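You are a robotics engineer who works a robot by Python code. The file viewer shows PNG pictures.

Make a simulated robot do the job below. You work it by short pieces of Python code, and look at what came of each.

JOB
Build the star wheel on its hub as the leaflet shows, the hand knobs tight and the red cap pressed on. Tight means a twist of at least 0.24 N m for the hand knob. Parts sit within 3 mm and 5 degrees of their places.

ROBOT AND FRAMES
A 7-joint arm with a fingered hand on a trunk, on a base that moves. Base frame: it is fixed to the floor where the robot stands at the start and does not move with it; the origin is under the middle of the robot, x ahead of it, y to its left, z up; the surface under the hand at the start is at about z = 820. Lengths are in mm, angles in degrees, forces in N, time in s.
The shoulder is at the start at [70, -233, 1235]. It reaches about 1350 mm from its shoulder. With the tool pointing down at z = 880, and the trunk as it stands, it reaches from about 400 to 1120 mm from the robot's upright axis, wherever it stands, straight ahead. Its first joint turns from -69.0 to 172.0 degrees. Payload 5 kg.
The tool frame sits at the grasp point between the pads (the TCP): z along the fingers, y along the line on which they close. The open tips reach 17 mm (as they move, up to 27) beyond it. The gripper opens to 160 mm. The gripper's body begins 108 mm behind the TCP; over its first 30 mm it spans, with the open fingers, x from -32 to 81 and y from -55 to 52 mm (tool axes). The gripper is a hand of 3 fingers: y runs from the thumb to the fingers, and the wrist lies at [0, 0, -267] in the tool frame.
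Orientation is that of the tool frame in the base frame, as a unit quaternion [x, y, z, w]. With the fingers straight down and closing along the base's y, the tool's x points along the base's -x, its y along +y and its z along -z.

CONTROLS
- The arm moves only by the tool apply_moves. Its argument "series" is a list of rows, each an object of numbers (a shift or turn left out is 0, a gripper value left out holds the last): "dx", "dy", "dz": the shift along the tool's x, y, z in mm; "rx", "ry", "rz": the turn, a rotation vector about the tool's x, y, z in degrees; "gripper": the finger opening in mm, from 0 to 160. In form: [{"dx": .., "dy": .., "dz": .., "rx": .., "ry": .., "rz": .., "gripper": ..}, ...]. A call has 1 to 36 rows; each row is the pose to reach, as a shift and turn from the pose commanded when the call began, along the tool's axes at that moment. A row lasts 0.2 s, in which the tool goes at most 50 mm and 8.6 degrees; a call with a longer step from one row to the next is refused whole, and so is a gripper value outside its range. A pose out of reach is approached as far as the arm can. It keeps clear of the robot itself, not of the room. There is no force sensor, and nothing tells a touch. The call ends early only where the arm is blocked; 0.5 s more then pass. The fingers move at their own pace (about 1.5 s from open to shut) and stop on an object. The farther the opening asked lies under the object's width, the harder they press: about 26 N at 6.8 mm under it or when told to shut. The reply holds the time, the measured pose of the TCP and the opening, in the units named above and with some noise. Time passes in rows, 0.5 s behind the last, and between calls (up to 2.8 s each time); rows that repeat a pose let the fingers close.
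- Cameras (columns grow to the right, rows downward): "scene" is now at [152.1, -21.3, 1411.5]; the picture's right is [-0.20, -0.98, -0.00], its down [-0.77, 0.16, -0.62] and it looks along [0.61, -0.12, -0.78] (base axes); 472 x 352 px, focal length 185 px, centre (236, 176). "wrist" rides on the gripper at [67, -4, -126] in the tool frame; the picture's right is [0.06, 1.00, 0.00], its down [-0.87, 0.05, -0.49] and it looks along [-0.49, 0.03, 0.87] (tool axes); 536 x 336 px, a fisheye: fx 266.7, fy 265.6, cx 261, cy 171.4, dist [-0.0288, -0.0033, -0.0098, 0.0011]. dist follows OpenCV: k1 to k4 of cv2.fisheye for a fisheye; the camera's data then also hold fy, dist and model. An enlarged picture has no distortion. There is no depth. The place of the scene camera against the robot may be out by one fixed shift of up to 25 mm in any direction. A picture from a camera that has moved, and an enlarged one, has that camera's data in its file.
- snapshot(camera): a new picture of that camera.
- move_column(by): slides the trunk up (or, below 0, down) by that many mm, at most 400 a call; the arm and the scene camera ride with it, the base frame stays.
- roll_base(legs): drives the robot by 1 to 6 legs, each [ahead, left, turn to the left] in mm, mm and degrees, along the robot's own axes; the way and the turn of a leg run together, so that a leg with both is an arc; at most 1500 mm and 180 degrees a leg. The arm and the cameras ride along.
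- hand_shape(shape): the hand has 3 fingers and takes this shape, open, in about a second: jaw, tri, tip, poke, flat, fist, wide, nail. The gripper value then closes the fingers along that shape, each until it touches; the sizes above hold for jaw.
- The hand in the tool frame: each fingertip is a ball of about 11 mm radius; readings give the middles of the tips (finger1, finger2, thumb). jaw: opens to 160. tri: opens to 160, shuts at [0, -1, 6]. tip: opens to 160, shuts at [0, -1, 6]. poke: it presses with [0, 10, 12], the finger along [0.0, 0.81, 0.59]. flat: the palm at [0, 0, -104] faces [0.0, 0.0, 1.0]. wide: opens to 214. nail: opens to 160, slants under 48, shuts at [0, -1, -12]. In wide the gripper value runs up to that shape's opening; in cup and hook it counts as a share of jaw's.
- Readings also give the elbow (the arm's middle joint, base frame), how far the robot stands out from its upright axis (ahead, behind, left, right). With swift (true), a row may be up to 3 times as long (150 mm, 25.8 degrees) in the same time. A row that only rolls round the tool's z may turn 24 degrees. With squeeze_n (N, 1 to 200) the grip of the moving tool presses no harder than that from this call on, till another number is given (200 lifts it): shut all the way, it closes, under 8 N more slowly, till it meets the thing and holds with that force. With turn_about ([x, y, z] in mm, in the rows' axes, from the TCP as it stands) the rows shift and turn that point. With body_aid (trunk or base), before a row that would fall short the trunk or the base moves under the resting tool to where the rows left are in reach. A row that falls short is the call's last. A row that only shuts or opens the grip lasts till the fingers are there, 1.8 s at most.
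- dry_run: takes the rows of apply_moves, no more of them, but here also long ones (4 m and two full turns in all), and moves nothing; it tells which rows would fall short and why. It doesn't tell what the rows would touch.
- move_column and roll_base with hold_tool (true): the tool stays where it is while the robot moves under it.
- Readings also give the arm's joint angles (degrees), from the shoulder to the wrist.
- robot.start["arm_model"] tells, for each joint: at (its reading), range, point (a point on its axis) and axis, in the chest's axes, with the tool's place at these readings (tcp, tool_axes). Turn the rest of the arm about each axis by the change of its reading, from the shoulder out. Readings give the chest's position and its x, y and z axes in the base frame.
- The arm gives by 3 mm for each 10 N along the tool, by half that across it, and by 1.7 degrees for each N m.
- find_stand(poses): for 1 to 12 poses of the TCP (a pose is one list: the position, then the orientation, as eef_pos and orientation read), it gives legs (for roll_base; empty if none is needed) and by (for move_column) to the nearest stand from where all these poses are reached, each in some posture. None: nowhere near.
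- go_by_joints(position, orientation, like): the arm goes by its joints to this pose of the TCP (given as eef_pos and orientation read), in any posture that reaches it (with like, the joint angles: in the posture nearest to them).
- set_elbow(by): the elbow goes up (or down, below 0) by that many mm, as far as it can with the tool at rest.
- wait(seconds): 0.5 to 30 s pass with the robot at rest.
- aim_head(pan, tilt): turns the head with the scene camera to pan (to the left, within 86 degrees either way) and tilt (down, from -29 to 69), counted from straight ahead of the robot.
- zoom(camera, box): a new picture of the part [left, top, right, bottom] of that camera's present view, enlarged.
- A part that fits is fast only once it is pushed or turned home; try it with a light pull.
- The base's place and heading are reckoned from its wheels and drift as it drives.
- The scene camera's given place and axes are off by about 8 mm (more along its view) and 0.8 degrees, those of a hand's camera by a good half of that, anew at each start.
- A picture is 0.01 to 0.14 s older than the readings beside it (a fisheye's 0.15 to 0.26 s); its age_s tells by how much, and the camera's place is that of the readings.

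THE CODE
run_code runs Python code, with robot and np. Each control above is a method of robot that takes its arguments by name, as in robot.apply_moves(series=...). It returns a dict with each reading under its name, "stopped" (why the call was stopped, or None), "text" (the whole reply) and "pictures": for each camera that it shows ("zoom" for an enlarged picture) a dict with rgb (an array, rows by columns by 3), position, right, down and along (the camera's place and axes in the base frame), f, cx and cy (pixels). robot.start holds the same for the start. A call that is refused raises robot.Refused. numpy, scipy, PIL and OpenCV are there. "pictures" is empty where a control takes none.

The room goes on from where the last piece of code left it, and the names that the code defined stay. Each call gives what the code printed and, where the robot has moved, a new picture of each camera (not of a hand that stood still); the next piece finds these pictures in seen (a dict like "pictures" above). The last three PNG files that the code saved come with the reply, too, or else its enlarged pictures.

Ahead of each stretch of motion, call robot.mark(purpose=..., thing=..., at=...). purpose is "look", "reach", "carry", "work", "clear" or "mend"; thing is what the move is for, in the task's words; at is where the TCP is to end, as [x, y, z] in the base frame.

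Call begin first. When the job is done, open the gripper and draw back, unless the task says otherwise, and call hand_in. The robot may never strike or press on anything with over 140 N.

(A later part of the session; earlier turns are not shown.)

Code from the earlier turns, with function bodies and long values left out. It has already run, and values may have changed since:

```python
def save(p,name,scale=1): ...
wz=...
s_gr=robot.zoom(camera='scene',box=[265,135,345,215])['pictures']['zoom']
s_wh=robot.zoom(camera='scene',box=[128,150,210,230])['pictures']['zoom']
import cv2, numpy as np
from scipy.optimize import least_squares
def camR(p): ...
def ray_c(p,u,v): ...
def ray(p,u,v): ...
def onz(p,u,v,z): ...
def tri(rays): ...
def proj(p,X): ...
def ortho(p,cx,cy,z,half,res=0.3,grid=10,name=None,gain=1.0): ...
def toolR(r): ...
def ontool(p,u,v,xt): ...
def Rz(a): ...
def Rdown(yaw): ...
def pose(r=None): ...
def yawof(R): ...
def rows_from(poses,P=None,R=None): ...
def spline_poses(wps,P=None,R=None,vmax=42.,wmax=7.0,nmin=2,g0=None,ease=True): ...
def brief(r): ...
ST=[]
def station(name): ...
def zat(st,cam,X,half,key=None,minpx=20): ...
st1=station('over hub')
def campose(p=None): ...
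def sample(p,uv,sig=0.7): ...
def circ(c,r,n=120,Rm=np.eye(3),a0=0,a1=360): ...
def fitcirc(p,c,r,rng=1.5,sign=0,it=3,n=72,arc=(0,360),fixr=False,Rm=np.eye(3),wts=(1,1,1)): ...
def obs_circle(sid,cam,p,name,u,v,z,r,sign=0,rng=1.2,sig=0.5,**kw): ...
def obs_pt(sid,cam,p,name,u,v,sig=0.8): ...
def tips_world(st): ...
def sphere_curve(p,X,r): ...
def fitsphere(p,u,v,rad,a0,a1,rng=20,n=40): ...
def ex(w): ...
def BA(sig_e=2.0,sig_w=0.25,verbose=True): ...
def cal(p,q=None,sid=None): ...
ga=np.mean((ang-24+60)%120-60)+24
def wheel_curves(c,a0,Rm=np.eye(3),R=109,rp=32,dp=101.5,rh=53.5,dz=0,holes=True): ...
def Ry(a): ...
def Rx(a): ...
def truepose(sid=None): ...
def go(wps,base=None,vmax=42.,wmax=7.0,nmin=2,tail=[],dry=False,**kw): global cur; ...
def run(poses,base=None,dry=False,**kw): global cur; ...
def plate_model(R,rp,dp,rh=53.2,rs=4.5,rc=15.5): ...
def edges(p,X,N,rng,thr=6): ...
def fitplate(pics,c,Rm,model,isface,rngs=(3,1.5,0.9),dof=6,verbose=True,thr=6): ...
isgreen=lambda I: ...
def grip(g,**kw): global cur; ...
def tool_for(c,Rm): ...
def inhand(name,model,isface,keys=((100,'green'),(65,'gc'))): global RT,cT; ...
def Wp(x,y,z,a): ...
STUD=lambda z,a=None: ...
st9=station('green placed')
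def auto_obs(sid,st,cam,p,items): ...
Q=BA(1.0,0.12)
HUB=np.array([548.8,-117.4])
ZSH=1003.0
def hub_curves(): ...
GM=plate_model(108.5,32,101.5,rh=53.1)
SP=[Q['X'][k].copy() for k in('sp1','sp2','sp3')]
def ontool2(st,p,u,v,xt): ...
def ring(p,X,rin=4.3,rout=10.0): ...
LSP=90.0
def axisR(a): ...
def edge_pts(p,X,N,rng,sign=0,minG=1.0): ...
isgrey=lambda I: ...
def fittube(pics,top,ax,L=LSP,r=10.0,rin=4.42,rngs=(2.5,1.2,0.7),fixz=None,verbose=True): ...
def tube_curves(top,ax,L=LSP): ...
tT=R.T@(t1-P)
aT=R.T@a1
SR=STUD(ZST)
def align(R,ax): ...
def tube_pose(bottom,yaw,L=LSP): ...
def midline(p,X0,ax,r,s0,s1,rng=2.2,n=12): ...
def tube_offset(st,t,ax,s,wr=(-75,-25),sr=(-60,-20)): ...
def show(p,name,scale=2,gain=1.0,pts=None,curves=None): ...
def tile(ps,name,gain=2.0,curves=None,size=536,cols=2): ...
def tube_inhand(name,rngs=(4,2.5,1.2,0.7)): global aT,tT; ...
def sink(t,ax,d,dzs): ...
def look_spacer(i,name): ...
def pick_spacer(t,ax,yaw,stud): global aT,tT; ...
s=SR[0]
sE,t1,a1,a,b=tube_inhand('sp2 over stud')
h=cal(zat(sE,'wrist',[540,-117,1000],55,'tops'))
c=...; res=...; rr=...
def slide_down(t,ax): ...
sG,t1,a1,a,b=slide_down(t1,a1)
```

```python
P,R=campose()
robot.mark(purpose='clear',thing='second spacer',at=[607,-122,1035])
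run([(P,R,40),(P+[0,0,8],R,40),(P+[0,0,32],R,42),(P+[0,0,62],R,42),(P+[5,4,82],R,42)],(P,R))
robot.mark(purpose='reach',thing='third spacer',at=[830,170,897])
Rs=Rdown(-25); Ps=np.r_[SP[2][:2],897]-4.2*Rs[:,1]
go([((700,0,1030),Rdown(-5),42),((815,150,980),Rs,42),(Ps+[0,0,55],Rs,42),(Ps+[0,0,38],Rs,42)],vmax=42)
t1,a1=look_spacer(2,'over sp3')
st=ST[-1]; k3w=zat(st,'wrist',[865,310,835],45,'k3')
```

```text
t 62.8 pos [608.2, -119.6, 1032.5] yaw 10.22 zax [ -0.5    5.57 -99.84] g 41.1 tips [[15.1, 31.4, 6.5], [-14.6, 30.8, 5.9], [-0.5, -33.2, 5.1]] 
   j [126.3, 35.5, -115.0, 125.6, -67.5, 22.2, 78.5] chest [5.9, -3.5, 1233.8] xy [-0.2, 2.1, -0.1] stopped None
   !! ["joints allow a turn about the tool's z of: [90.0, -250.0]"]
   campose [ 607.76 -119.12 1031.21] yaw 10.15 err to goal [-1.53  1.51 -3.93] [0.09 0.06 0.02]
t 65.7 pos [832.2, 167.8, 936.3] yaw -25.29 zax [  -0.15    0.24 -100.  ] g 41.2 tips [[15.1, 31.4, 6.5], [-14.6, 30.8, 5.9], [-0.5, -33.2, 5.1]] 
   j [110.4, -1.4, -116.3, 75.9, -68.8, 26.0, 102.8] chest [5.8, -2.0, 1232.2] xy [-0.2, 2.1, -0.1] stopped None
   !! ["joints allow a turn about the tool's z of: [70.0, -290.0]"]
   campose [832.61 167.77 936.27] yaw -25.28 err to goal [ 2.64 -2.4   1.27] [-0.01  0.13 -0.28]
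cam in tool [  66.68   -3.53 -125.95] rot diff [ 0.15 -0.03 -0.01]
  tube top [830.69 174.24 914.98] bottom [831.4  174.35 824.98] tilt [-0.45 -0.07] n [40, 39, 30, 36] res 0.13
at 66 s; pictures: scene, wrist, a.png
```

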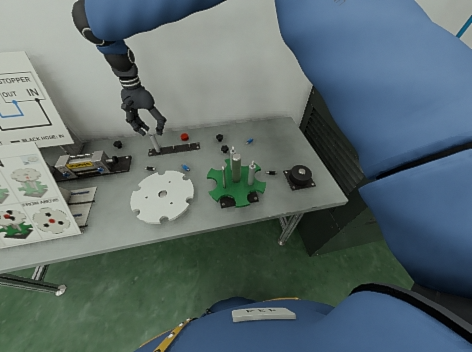

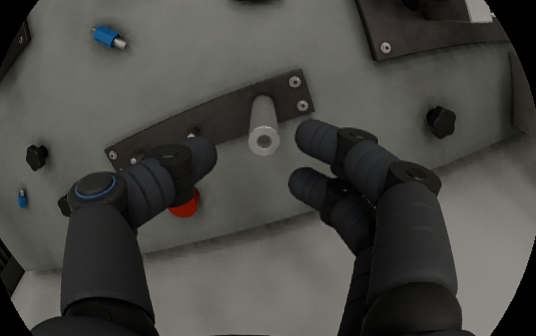

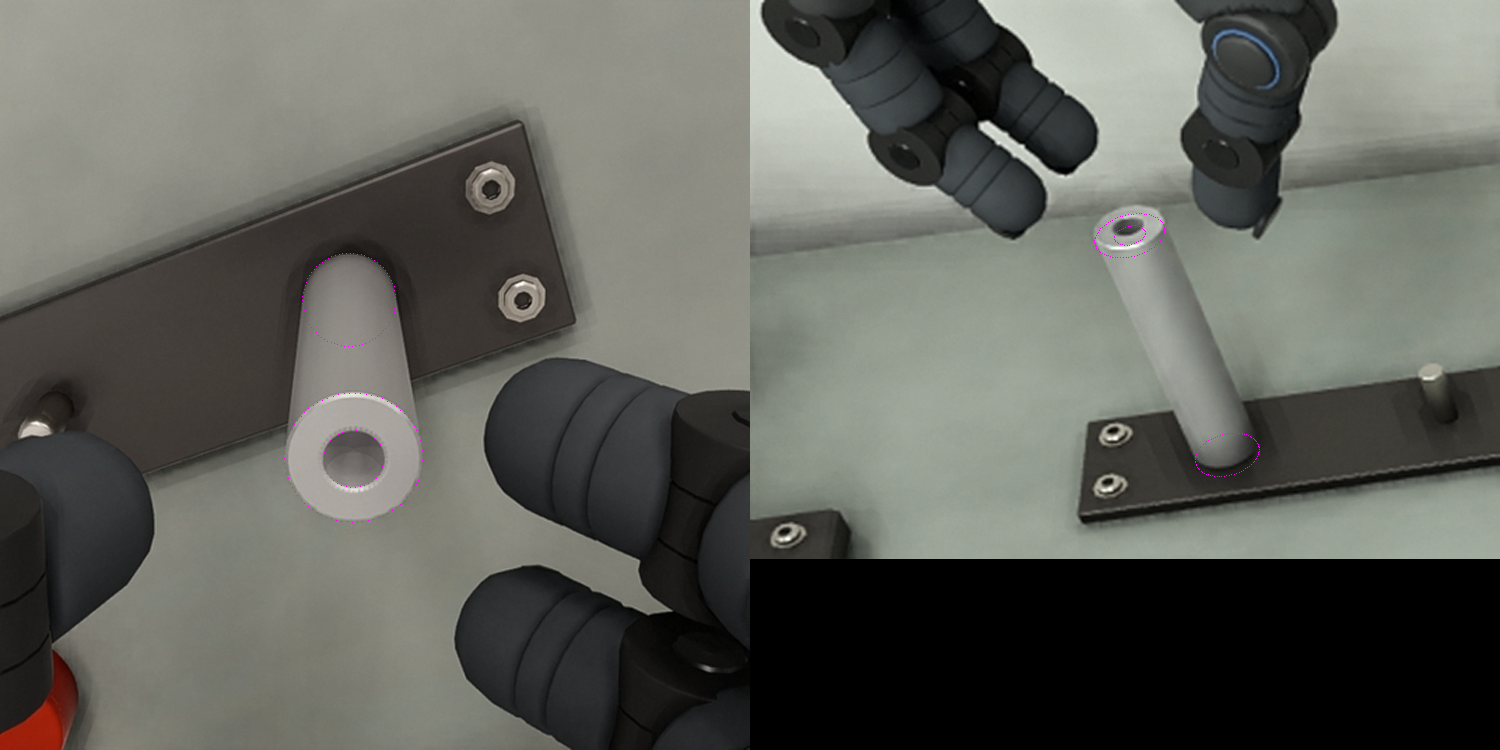

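```python
sD,t1,a1,a,b=pick_spacer(t1,a1,-25,SR[1])
s=SR[1]
assert abs(tT[2]+20)<4 and np.degrees(np.hypot(*aT[:2]))<7
go([tube_pose([740,100,985],-38),tube_pose([600,-10,1026],-56),tube_pose([s[0]+2,s[1]+2,1024],-61.6),tube_pose([s[0],s[1],1014],-61.6),tube_pose([s[0],s[1],1003],-61.6)],vmax=36)
sE,t1,a1,a,b=tube_inhand('sp3 over stud')
d=tube_offset(sE,t1,a1,s)
```

```text
t 68.6 pos [828.9, 170.2, 895.4] yaw -25.18 zax [  -0.2     0.04 -100.  ] g 7.9 tips [[15.6, 14.2, 5.3], [-14.9, 14.1, 6.0], [-0.3, -14.6, 5.2]] 
   j [107.9, -1.7, -117.3, 76.3, -66.9, 23.6, 103.8] chest [5.8, -1.7, 1232.3] xy [-0.2, 2.1, -0.1] stopped None
   !! ["joints allow a turn about the tool's z of: [70.0, -290.0]"]
   campose [829.22 169.32 894.83] yaw -25.22 err to goal [ 0.1  -1.14 -0.65] [-0.07  0.09 -0.22]
t 70.8 pos [828.5, 170.3, 995.0] yaw -24.82 zax [  -0.11    0.43 -100.  ] g 8.1 tips [[15.6, 14.2, 5.3], [-14.9, 14.1, 6.0], [0.1, -13.1, 3.2]] 
   j [114.0, -1.1, -114.5, 76.0, -71.3, 29.0, 101.7] chest [5.6, -1.7, 1232.5] xy [-0.2, 2.1, -0.1] stopped None
   !! ["joints allow a turn about the tool's z of: [70.0, -300.0]"]
   campose [828.89 169.76 995.6 ] yaw -24.87 err to goal [-0.33  0.45  0.77] [0.21 0.04 0.35]
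cam in tool [  66.4    -3.99 -126.63] rot diff [0.12 0.01 0.05]
  tube top [ 831.79  175.46 1016.07] bottom [830.1  172.11 926.14] tilt [1.08 2.13] n [20, 8, 30, 36] res 0.13
  in tool [ -0.18   6.41 -20.46] [  0.09   2.46 -57.24]
t 74.0 pos [517.1, -72.7, 1070.5] yaw -61.60 zax [  3.59   2.51 -99.9 ] g 8.1 tips [[15.6, 14.2, 5.3], [-14.9, 14.1, 6.0], [0.1, -13.1, 3.2]] 
   j [128.9, 31.6, -106.1, 135.8, -68.8, 24.0, 166.2] chest [3.8, -3.2, 1235.4] xy [-0.2, 2.1, -0.1] stopped None
   !! ["joints allow a turn about the tool's z of: [0.0, -340.0]"]
   campose [ 517.09  -73.15 1071.01] yaw -61.65 err to goal [-1.47 -0.12 -1.28] [ 0.07  0.15 -0.04]
cam in tool [  66.76   -3.86 -126.45] rot diff [ 0.13 -0.06  0.05]
  tube top [ 521.93  -70.23 1092.19] bottom [ 521.82  -71.03 1002.19] tilt [0.07 0.51] n [20, 8, 30, 36] res 0.21
  in tool [  0.36   6.52 -20.93] [  0.64   2.67 -57.23]
  stud off -1.65 r 3.94 | tube off -1.02 r 9.04 n [ 0.77  0.64 -0.  ]
  stud off -0.19 r 3.97 | tube off 0.49 r 10.06 n [ 0.13  0.99 -0.  ]
  move by [-0.07 -0.  ] per camera [-0.06 -0.01]
at 74 s; pictures: scene, wrist, a.png, c.png
```

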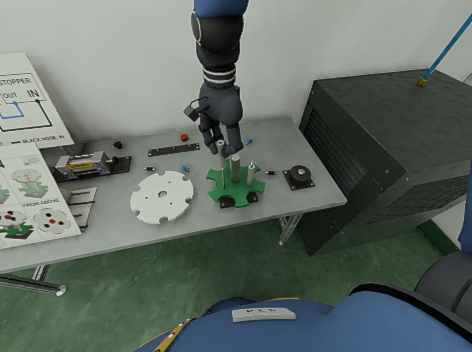

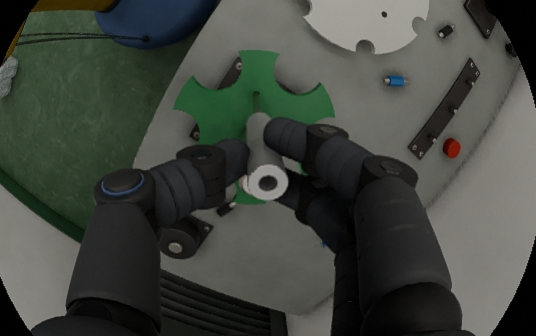

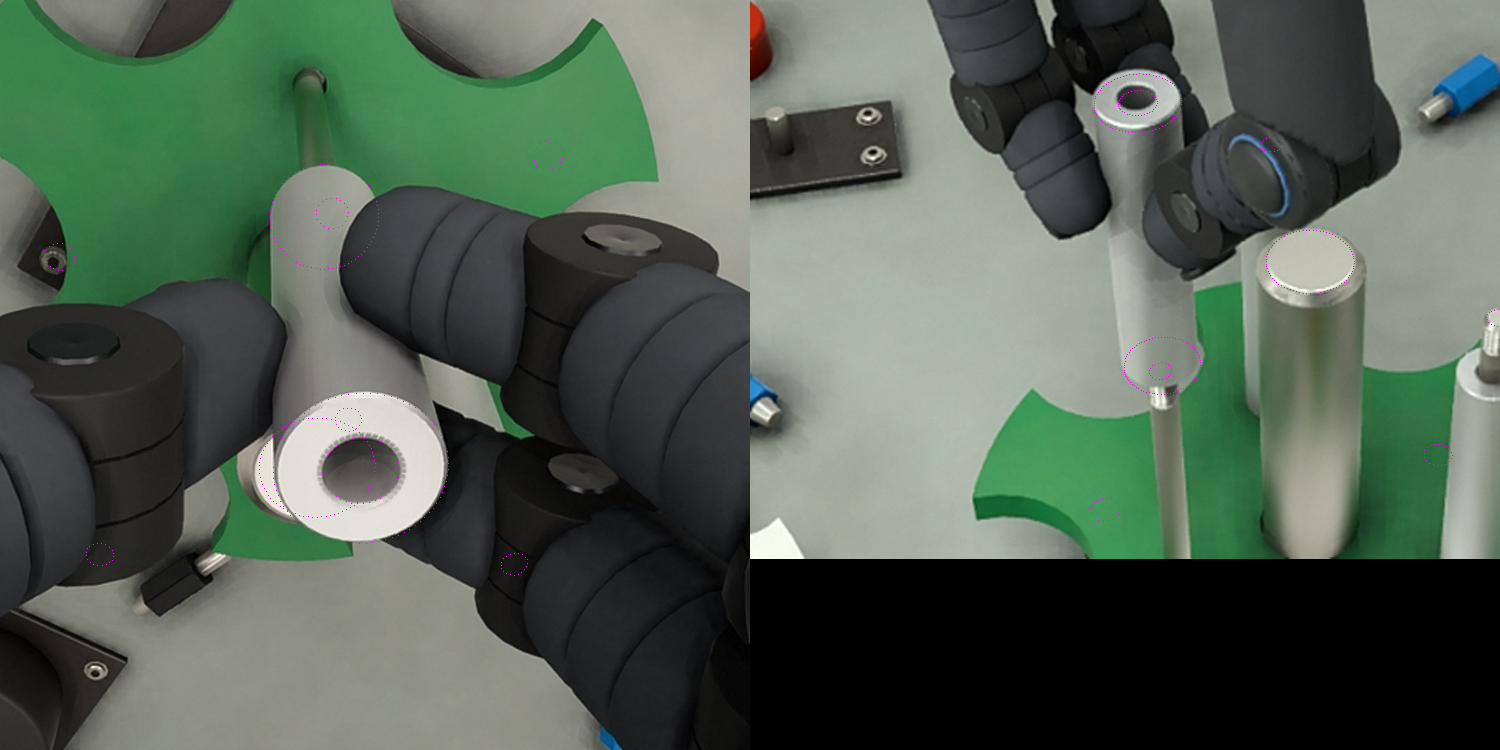

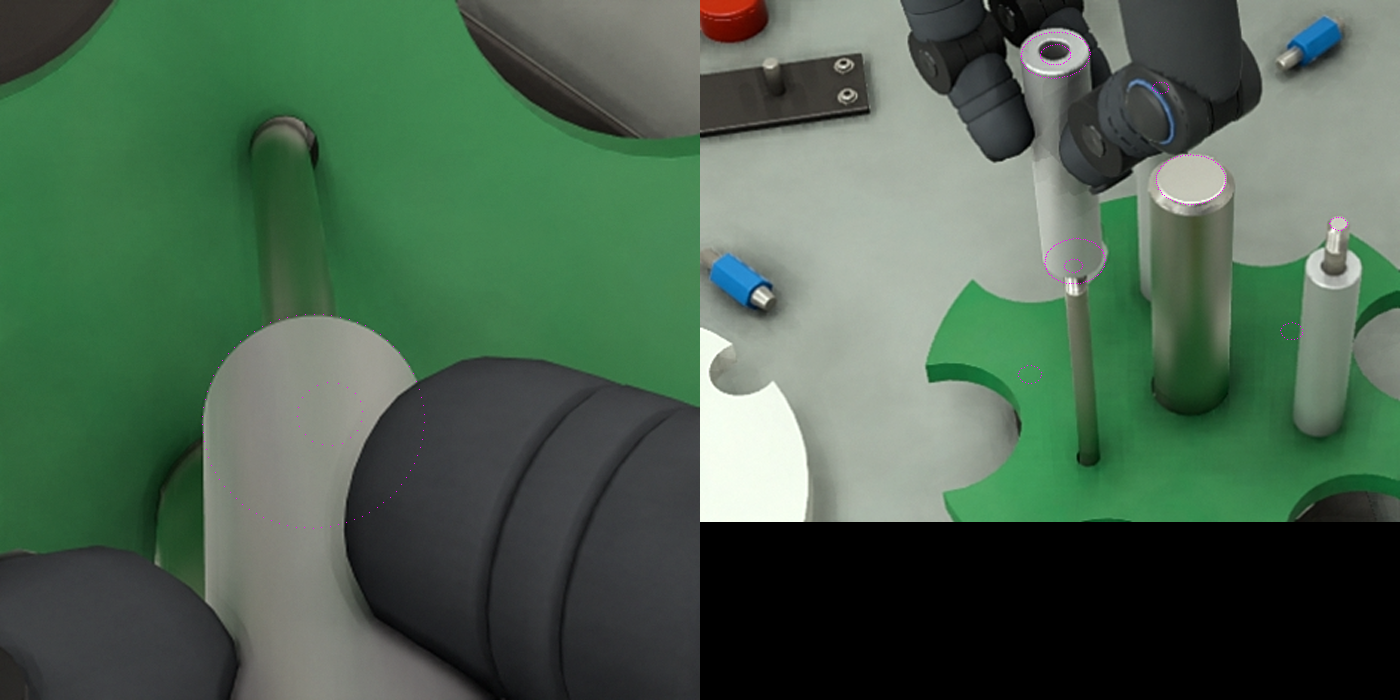

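```python
sink(t1,a1,d,(1,3,5.5,8,11,14,18))
sF,t1,a1,a,b=tube_inhand('sp3 started')
```

```text
t 75.7 pos [517.1, -73.4, 1053.7] yaw -61.67 zax [  3.66   3.41 -99.87] g 8.3 tips [[15.6, 14.2, 5.3], [-14.9, 14.1, 6.0], [0.1, -13.1, 3.2]] 
   j [127.2, 31.7, -106.7, 136.2, -68.3, 21.5, 166.4] chest [3.8, -3.4, 1235.1] xy [-0.2, 2.1, -0.1] stopped None
   !! ["joints allow a turn about the tool's z of: [0.0, -340.0]"]
   campose [ 518.04  -72.84 1053.39] yaw -61.66 err to goal [1.11 0.93 0.4 ] [-0.01  0.    0.01]
cam in tool [  67.23   -2.69 -125.54] rot diff [ 0.11 -0.08 -0.01]
  tube top [ 522.84  -69.64 1074.69] bottom [523.09 -71.18 984.71] tilt [-0.16  0.98] n [14, 8, 30, 36] res 0.21
  in tool [  0.77   6.73 -21.01] [  1.57   2.99 -57.2 ]
at 76 s; pictures: scene, wrist, a.png
```

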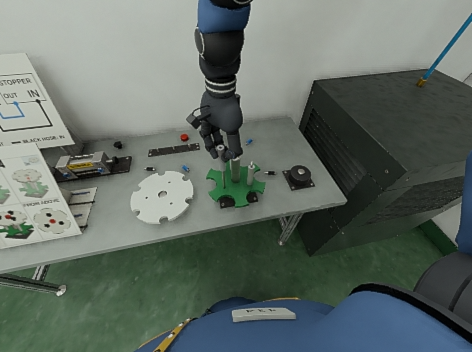

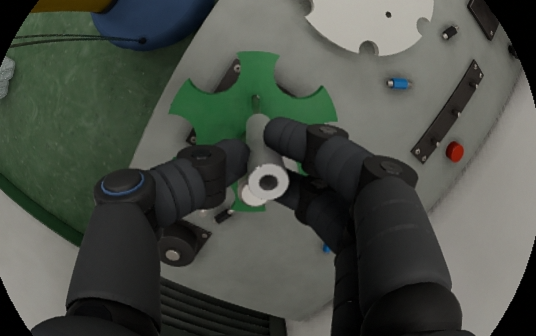

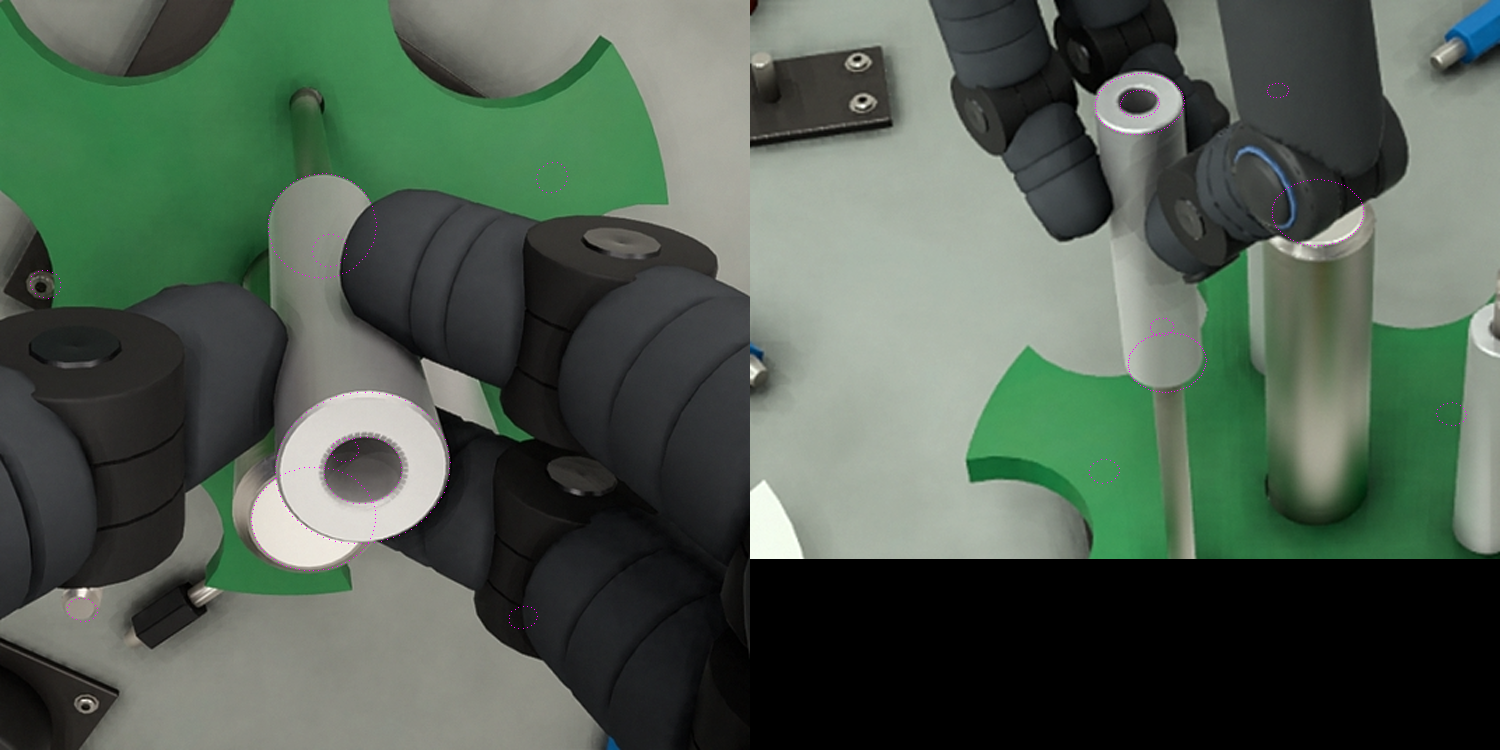

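```python
sG,t1,a1,a,b=slide_down(t1,a1)
P,R=campose()
robot.mark(purpose='clear',thing='third spacer',at=[518,-66,1040])
run([(P,R,40),(P+[0,0,8],R,40),(P+[0,0,32],R,42),(P+[0,0,62],R,42),(P+[1,6,86],R,42)],(P,R))
sH=station('spacers done')
b=cal(zat(sH,'scene',[*HUB,940],110,'hub'))
cvs=[circ([*s[:2],z],10,60) for s in SR for z in (973,883)]
show(b,'b.png',gain=1.2,curves=cvs)
WC=Q['X']['wc']; hol=np.array([Q['X'][k]-WC for k in ('wh1','wh2','wh3')]); print(np.degrees(np.arctan2(hol[:,1],hol[:,0])))
wa=-27.7
ws=cal(s_wh,sid=0); ww=cal(wz[1],sid=0)
for k in range(6):
    a_=wa+30+60*k; u=np.array([np.cos(np.radians(a_)),np.sin(np.radians(a_)),0])
    if k!=3:
        c2,rr,res=fitcirc(ww,WC+101.5*u,14.5,1.5,1,arc=(a_+110,a_+250)); print(k,'dist %.2f r %.2f res %.2f'%(np.linalg.norm(c2-WC),rr,res))
print(fitcirc(ww,WC,106,2,-1,n=200,arc=(-130,130)))
show(ws,'c.png',scale=3,gain=1.0,curves=wheel_curves(WC,wa,R=105.7,rp=14.5,dp=101.5)+wheel_curves(WC,wa,R=105.7,rp=14.5,dp=101.5,dz=-10,holes=False))
```

```text
t 78.0 pos [519.3, -73.7, 952.7] yaw -61.61 zax [  4.     3.2  -99.87] g 8.3 tips [[15.6, 14.2, 5.3], [-14.3, 14.4, 6.6], [0.1, -13.1, 3.2]] 
   j [118.9, 29.7, -111.7, 137.4, -66.4, 9.1, 167.1] chest [4.9, -2.9, 1233.7] xy [-0.2, 2.1, -0.1] stopped None
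   !! ["joints allow a turn about the tool's z of: [0.0, -340.0]"]
   campose [518.5  -73.19 952.82] yaw -61.70 err to goal [0.28 0.76 0.64] [-0.05 -0.41 -0.05]
cam in tool [  68.13   -4.6  -125.98] rot diff [-0.12 -0.13  0.09]
  tube top [522.38 -69.66 975.73] bottom [523.77 -70.51 885.74] tilt [-0.88  0.54] n [5, 8, 30, 25] res 0.17
  in tool [  1.42   6.28 -22.6 ] [  1.29   2.48 -57.23]
t 80.5 pos [519.9, -69.0, 1038.3] yaw -61.61 zax [  4.     3.2  -99.87] g 43.4 tips [[14.8, 31.2, 5.9], [-15.4, 31.8, 5.7], [0.0, -33.0, 4.9]] 
   j [126.1, 30.9, -107.2, 136.4, -68.0, 19.7, 167.0] chest [4.8, -3.0, 1233.5] xy [-0.2, 2.1, -0.1] stopped None
   !! ["joints allow a turn about the tool's z of: [0.0, -340.0]"]
   campose [ 518.44  -69.03 1037.86] yaw -61.67 err to goal [-1.06 -1.84 -0.97] [-0.03  0.13  0.03]
cam in tool [  67.87   -5.21 -125.51] rot diff [ 0.02 -0.09  0.06]
[ -27.66   92.32 -147.59]
0 dist 99.73 r 14.02 res 0.05
1 dist 99.77 r 14.22 res 0.04
2 dist 99.63 r 14.38 res 0.04
4 dist 99.61 r 14.37 res 0.05
5 dist 99.92 r 14.28 res 0.06
(array([557.15, 142.15, 873.81]), np.float64(104.76465508136383), np.float64(0.054237665314033734))
at 80 s; pictures: scene, wrist, a.png, b.png, c.png
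```

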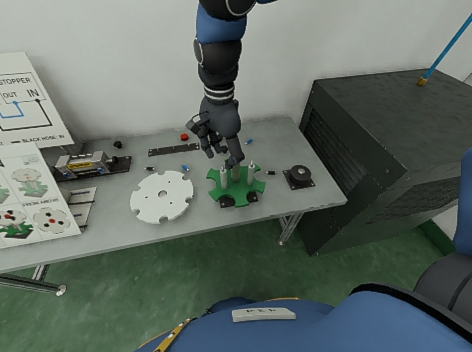

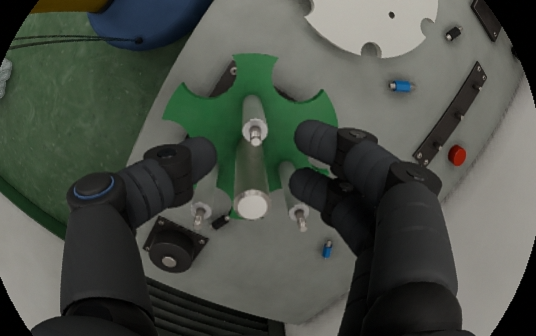

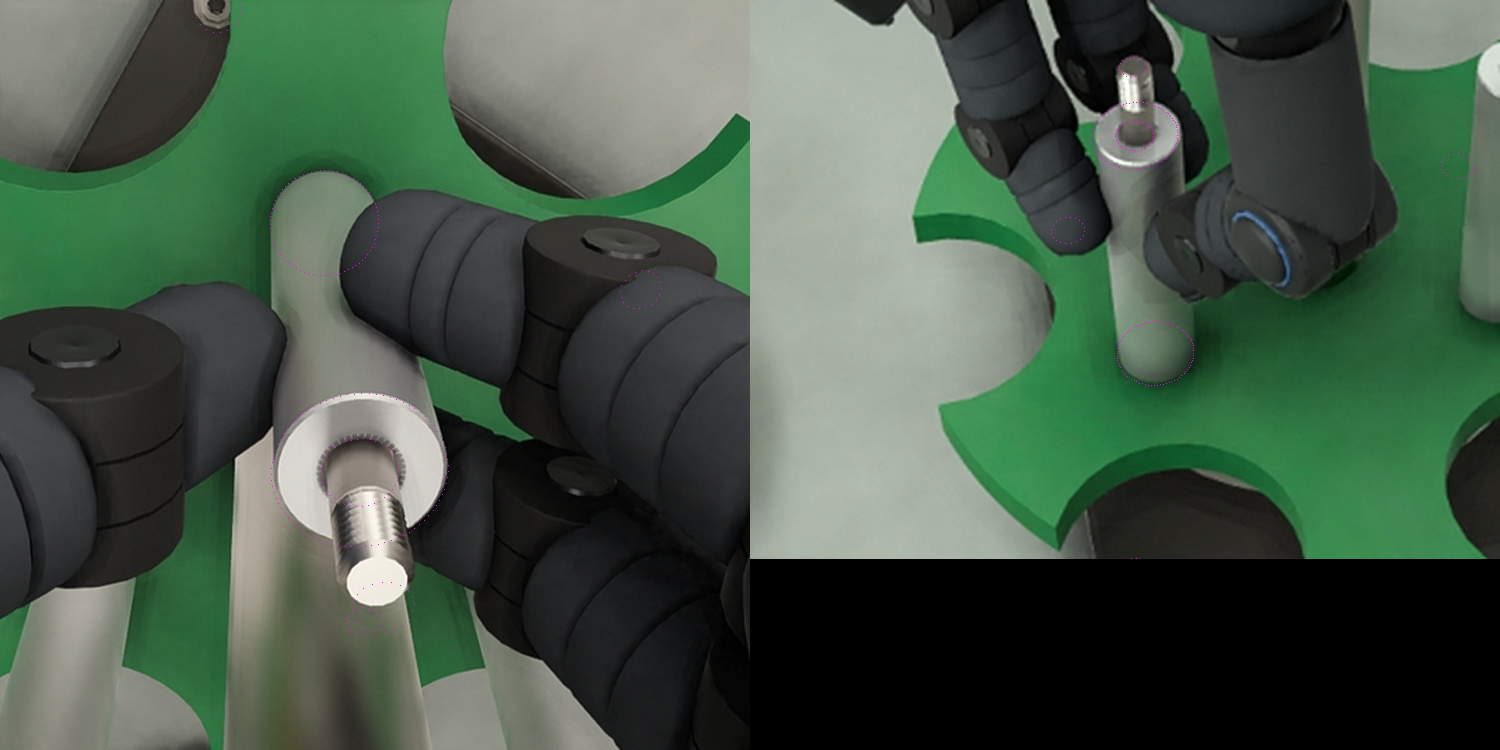

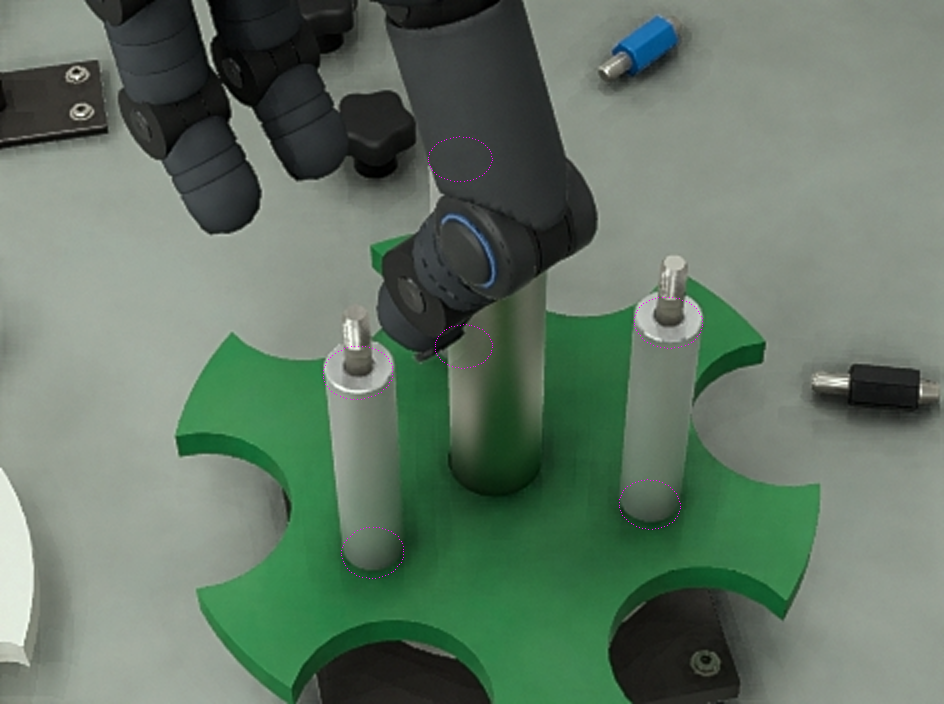

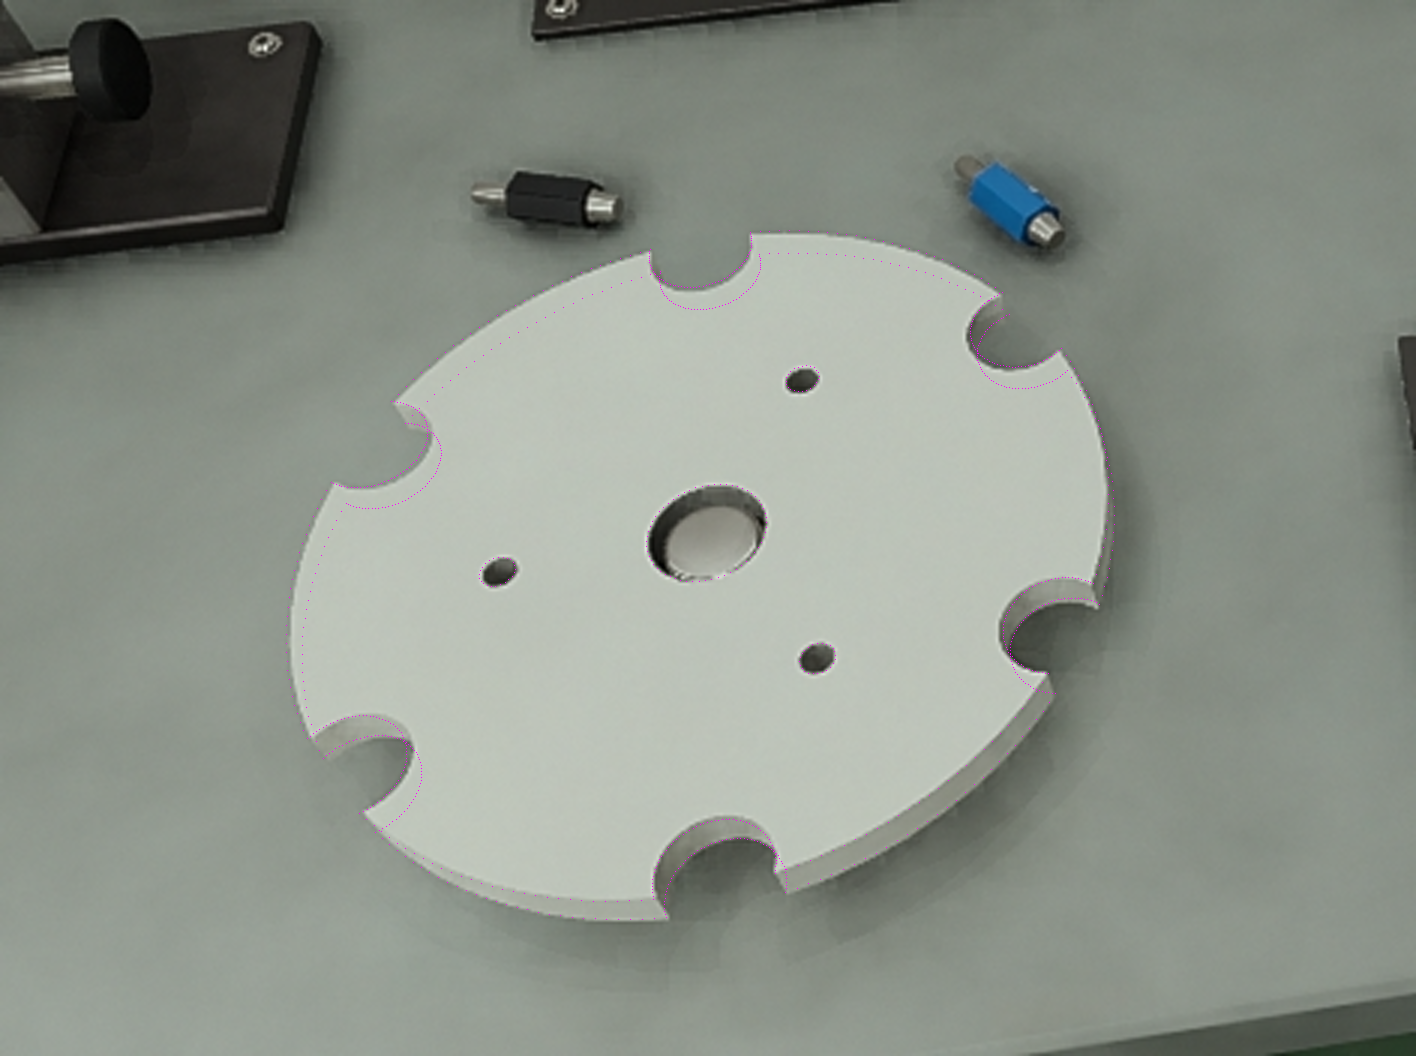

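```python
def fit_z(p,c,r,arcs,rng=2.5,sign=-1,free_r=True):
    c=np.array(c,float)
    for rg in (rng,1.2):
        a=np.radians(np.concatenate([np.linspace(a0,a1,30) for a0,a1 in arcs])); N=np.c_[np.cos(a),np.sin(a),0*a]
        E,ok,I=edge_pts(p,c+r*N,N,rg,sign); D=np.array([ray_c(p,*e) for e in E[ok]])@camR(p).T; o=np.array(p['position'])
        def f(x):
            Y=o+D*((x[0]-o[2])/D[:,2])[:,None]; return np.linalg.norm(Y[:,:2]-c[:2]-[0,x[2]],axis=1)-x[1]
        s=least_squares(f,[c[2],r,0],loss='cauchy',f_scale=0.2); c[2],r=s.x[:2]; c[1]+=s.x[2]
    print('z %.2f r %.2f y %.2f res %.2f'%(c[2],r,c[1],np.median(abs(s.fun))))
hs=cal(st1['Z'][('scene','hub')],sid=1)
fit_z(hs,[*HUB,873.5],63.5,[(10,80),(-80,-45),(130,230)],rng=2)
hw=cal(st1['Z'][('wrist','hub')],sid=1); fit_z(hw,[*HUB,873.5],63.5,[(10,180),(180,350)])
for nm,p in (('st9 scene',cal(st9['Z'][('scene','hub')],sid=9)),('st9 wrist',cal(st9['Z'][('wrist','green')],sid=9)),('now',b)):
    print(nm)
    for z in (883,884,885,886): fitplate([p],[*HUB,z],Rz(-2),GM,isgreen,dof=3,rngs=(2,1))
print('on stand'); 
for z in (871.5,872.5): fitplate([cal(s_gr,sid=0)],[*Q['X']['gc'][:2],z],Rz(ga),GM,isgreen,dof=3,rngs=(2,1)); 
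print(Q['X']['gc'])
zz=zat(sH,'scene',[490,-117,875],50,'gap',minpx=29); 
show(cal(zz),'a.png',scale=3,gain=1.6,curves=[circ([*HUB,z],63.5,300) for z in (874,864)]+wheel_curves([*HUB,884.5],-2,R=108.5)+wheel_curves([*HUB,874.5],-2,R=108.5,holes=False))
```

```text
z 873.41 r 63.66 y -117.24 res 0.16
z 876.20 r 63.04 y -117.57 res 0.07
st9 scene
  fit c [ 551.06 -117.25  883.  ] yaw -1.95 tilt(deg) [0. 0.] n [283] med res px 0.39
  fit c [ 550.36 -117.11  884.  ] yaw -1.98 tilt(deg) [0. 0.] n [284] med res px 0.56
  fit c [ 549.73 -116.94  885.  ] yaw -1.99 tilt(deg) [0. 0.] n [284] med res px 0.70
  fit c [ 549.04 -116.8   886.  ] yaw -1.99 tilt(deg) [0. 0.] n [283] med res px 0.83
st9 wrist
  fit c [ 549.8  -116.94  883.  ] yaw -1.97 tilt(deg) [0. 0.] n [285] med res px 0.47
  fit c [ 549.76 -116.91  884.  ] yaw -1.93 tilt(deg) [0. 0.] n [282] med res px 0.40
  fit c [ 549.41 -116.84  885.  ] yaw -1.91 tilt(deg) [0. 0.] n [283] med res px 0.75
  fit c [ 549.24 -116.79  886.  ] yaw -1.88 tilt(deg) [0. 0.] n [284] med res px 1.07
now
  fit c [ 551.   -117.77  883.  ] yaw -1.95 tilt(deg) [0. 0.] n [199] med res px 0.55
  fit c [ 550.21 -117.74  884.  ] yaw -2.03 tilt(deg) [0. 0.] n [202] med res px 0.68
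  fit c [ 549.45 -117.67  885.  ] yaw -2.08 tilt(deg) [0. 0.] n [199] med res px 0.82
  fit c [ 548.47 -117.87  886.  ] yaw -2.17 tilt(deg) [0. 0.] n [199] med res px 0.93
on stand
  fit c [ 542.55 -378.14  871.5 ] yaw 24.28 tilt(deg) [0. 0.] n [345] med res px 0.37
  fit c [ 541.85 -377.45  872.5 ] yaw 24.27 tilt(deg) [0. 0.] n [345] med res px 0.49
[ 541.88 -377.49  872.52]
at 80 s; pictures: a.png
```

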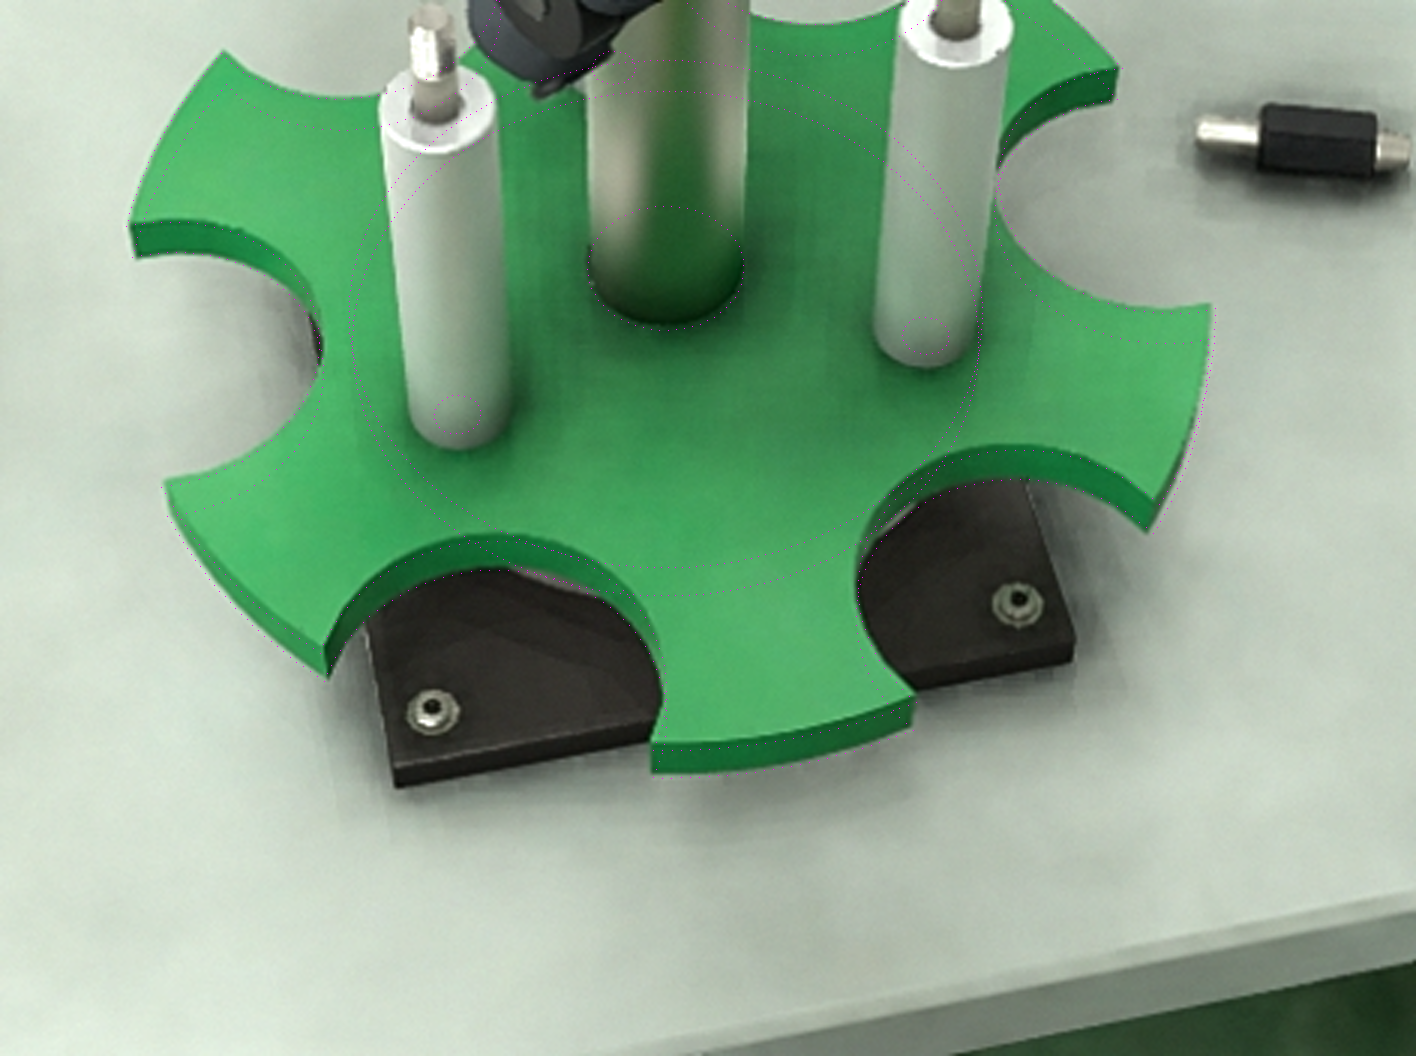

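```python
WM=plate_model(104.8,14.3,99.7,rh=53.1)
Rw=Rdown(wa); Pw=np.r_[WC[:2],866]+10*Rw[:,1]
robot.mark(purpose='reach',thing='white plate',at=[round(float(v)) for v in Pw])
go([((540,50,1035),Rdown(-45),160),(Pw+[-2,-8,110],Rw,160),(Pw+[0,0,70],Rw,160),(Pw+[0,0,50],Rw,160)],vmax=36,squeeze_n=200)
cur=robot.hand_shape(shape='wide'); brief(cur)
sI=station('over white')
iswhite=lambda I:(I.min(1)>95)&(np.ptp(I,axis=1)<25)
pics=[cal(zat(sI,'wrist',WC,h,k)) for h,k in((115,'w'),(65,'wc'))]
print(sample(pics[0],proj(pics[0],[WC+[30,30,0],WC+[130,0,0]])))
cw,Rwh,_=fitplate(pics,WC,Rz(wa),WM,iswhite)
b=cal(zat(sI,'scene',WC+[0,0,40],130,'w'))
show(pics[0],'a.png',gain=1.2,curves=wheel_curves(cw,0,Rwh,R=104.8,rp=14.3,dp=99.7)); show(b,'b.png',gain=1.2)
```

```text
t 82.8 pos [561.3, 152.9, 915.1] yaw -27.88 zax [  -0.19    0.05 -100.  ] g 160.0 tips [[15.2, 91.6, 6.9], [-15.7, 90.1, 7.4], [-0.4, -92.2, 5.2]] 
   j [115.0, 3.7, -111.5, 115.4, -61.8, 14.4, 138.4] chest [5.2, -1.0, 1235.2] xy [-0.2, 2.1, -0.1] stopped None
   !! ["joints allow a turn about the tool's z of: [30.0, -320.0]"]
   campose [561.92 153.55 915.68] yaw -27.82 err to goal [ 0.48  2.53 -0.32] [-0.05  0.23 -0.12]
t 83.7 pos [561.4, 152.5, 915.6] yaw -27.88 zax [  -0.15    0.24 -100.  ] g 212.5 tips [[15.0, 117.1, -11.9], [-14.2, 116.5, -10.1], [-0.2, -117.7, -15.1]] 
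   j [115.1, 3.7, -111.5, 115.5, -61.8, 14.4, 138.4] chest [5.2, -1.3, 1235.2] xy [-0.2, 2.1, -0.1] stopped None
cam in tool [  65.61   -2.12 -127.04] rot diff [ 0.12 -0.14 -0.12]
[[161.77 158.48 150.4 ]
 [107.04 108.47 100.39]]
  fit c [556.94 142.31 873.16] yaw -27.63 tilt(deg) [-0.36  0.14] n [345, 178] med res px 0.22
at 84 s; pictures: scene, wrist, a.png, b.png
```

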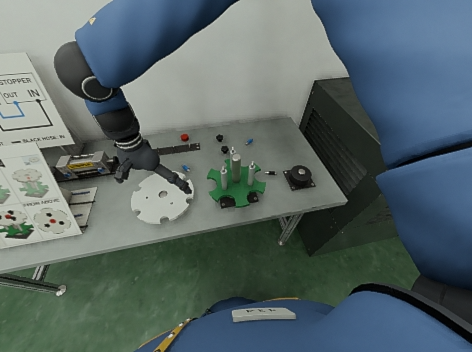

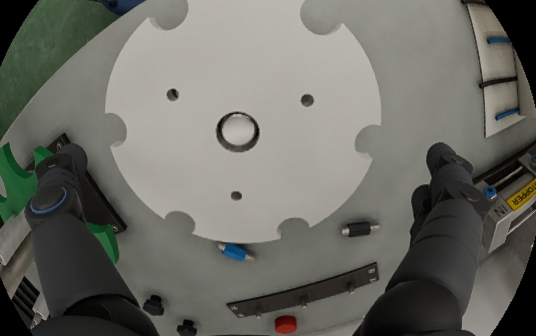

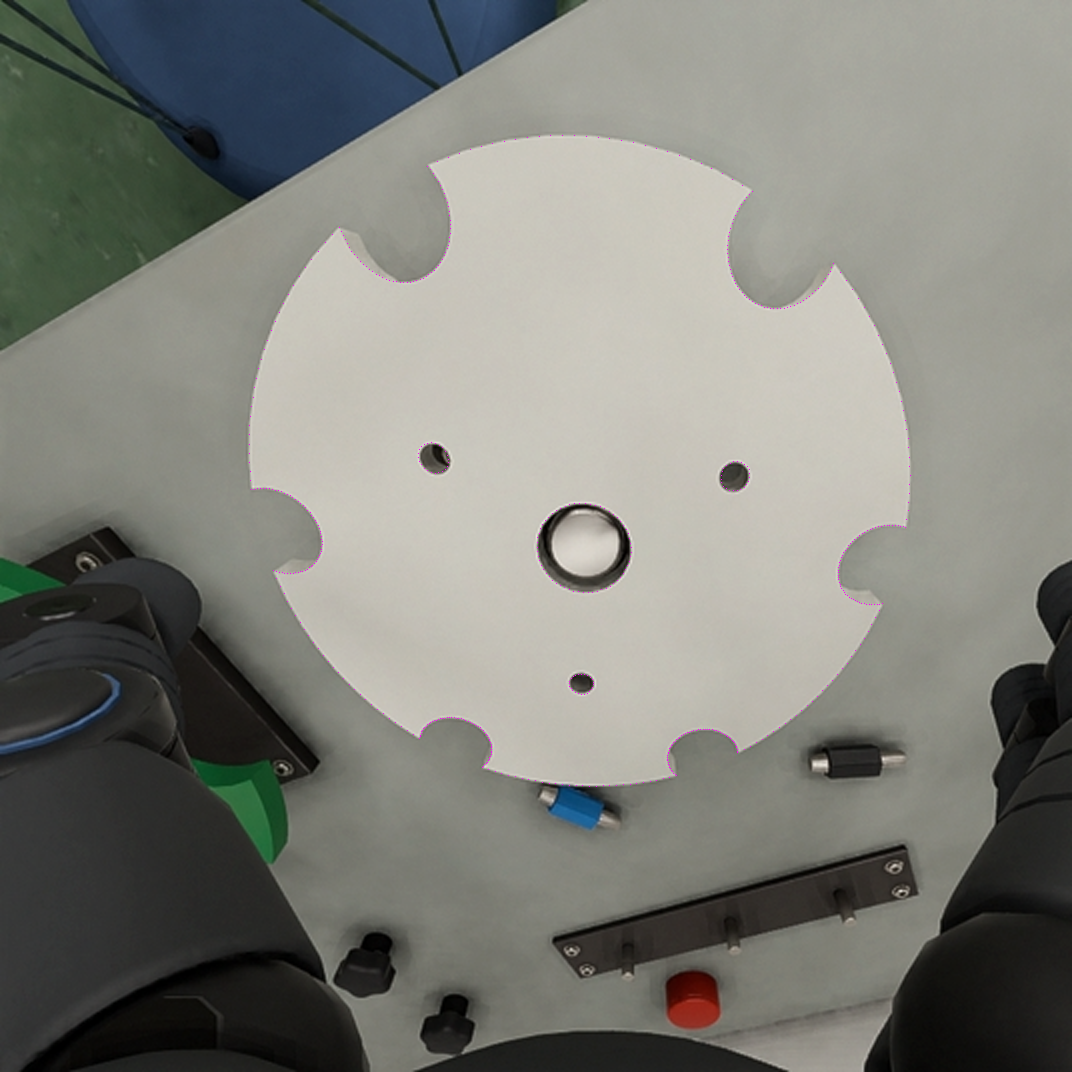

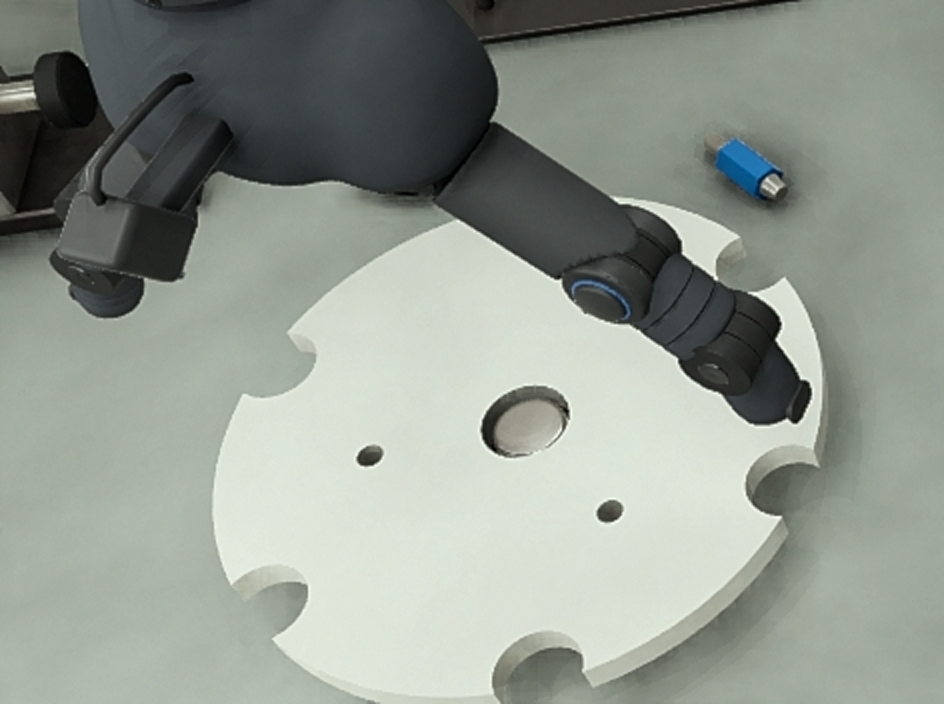

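```python
Rw=Rdown(-27.63); Pw=np.r_[cw[:2],884]+10*Rw[:,1]
go([(Pw,Rw,196)],vmax=14)
sJ=station('near white')
pics=[cal(zat(sJ,'wrist',WC,h,k)) for h,k in((105,'w'),(65,'wc'))]
cw,Rwh,_=fitplate(pics,cw,Rwh,WM,iswhite); P,R=campose(); print('plate in tool',R.T@(cw-P))
T=tips_world(sJ); b=cal(zat(sJ,'scene',T[2],45,'t',minpx=29)); f=cal(zat(sJ,'wrist',T[:2].mean(0),40,'f')); th=cal(zat(sJ,'wrist',T[2],35,'th'))
tile([b,f,th],'a.png',gain=1.5,curves=[[sphere_curve(p,X,10.5) for X in T] for p in (b,f,th)],cols=3)
```

```text
t 85.0 pos [559.1, 150.6, 882.9] yaw -27.88 zax [  -0.15    0.24 -100.  ] g 197.7 tips [[15.7, 104.1, -4.1], [-15.1, 106.0, -3.8], [0.1, -106.0, -6.2]] 
   j [112.5, 3.3, -112.9, 115.4, -61.3, 11.4, 138.3] chest [5.2, -1.2, 1235.2] xy [-0.2, 2.1, -0.1] stopped None
   !! ["joints allow a turn about the tool's z of: [30.0, -320.0]"]
   campose [560.11 149.7  882.37] yaw -27.82 err to goal [-1.46 -1.47 -1.63] [-0.03  0.23 -0.19]
cam in tool [  65.57   -3.91 -125.55] rot diff [ 0.22  0.05 -0.06]
  fit c [555.04 141.49 871.49] yaw -27.69 tilt(deg) [-0.25  0.1 ] n [338, 194] med res px 0.23
plate in tool [ 0.62 -9.6  10.91]
at 85 s; pictures: scene, wrist, a.png
```

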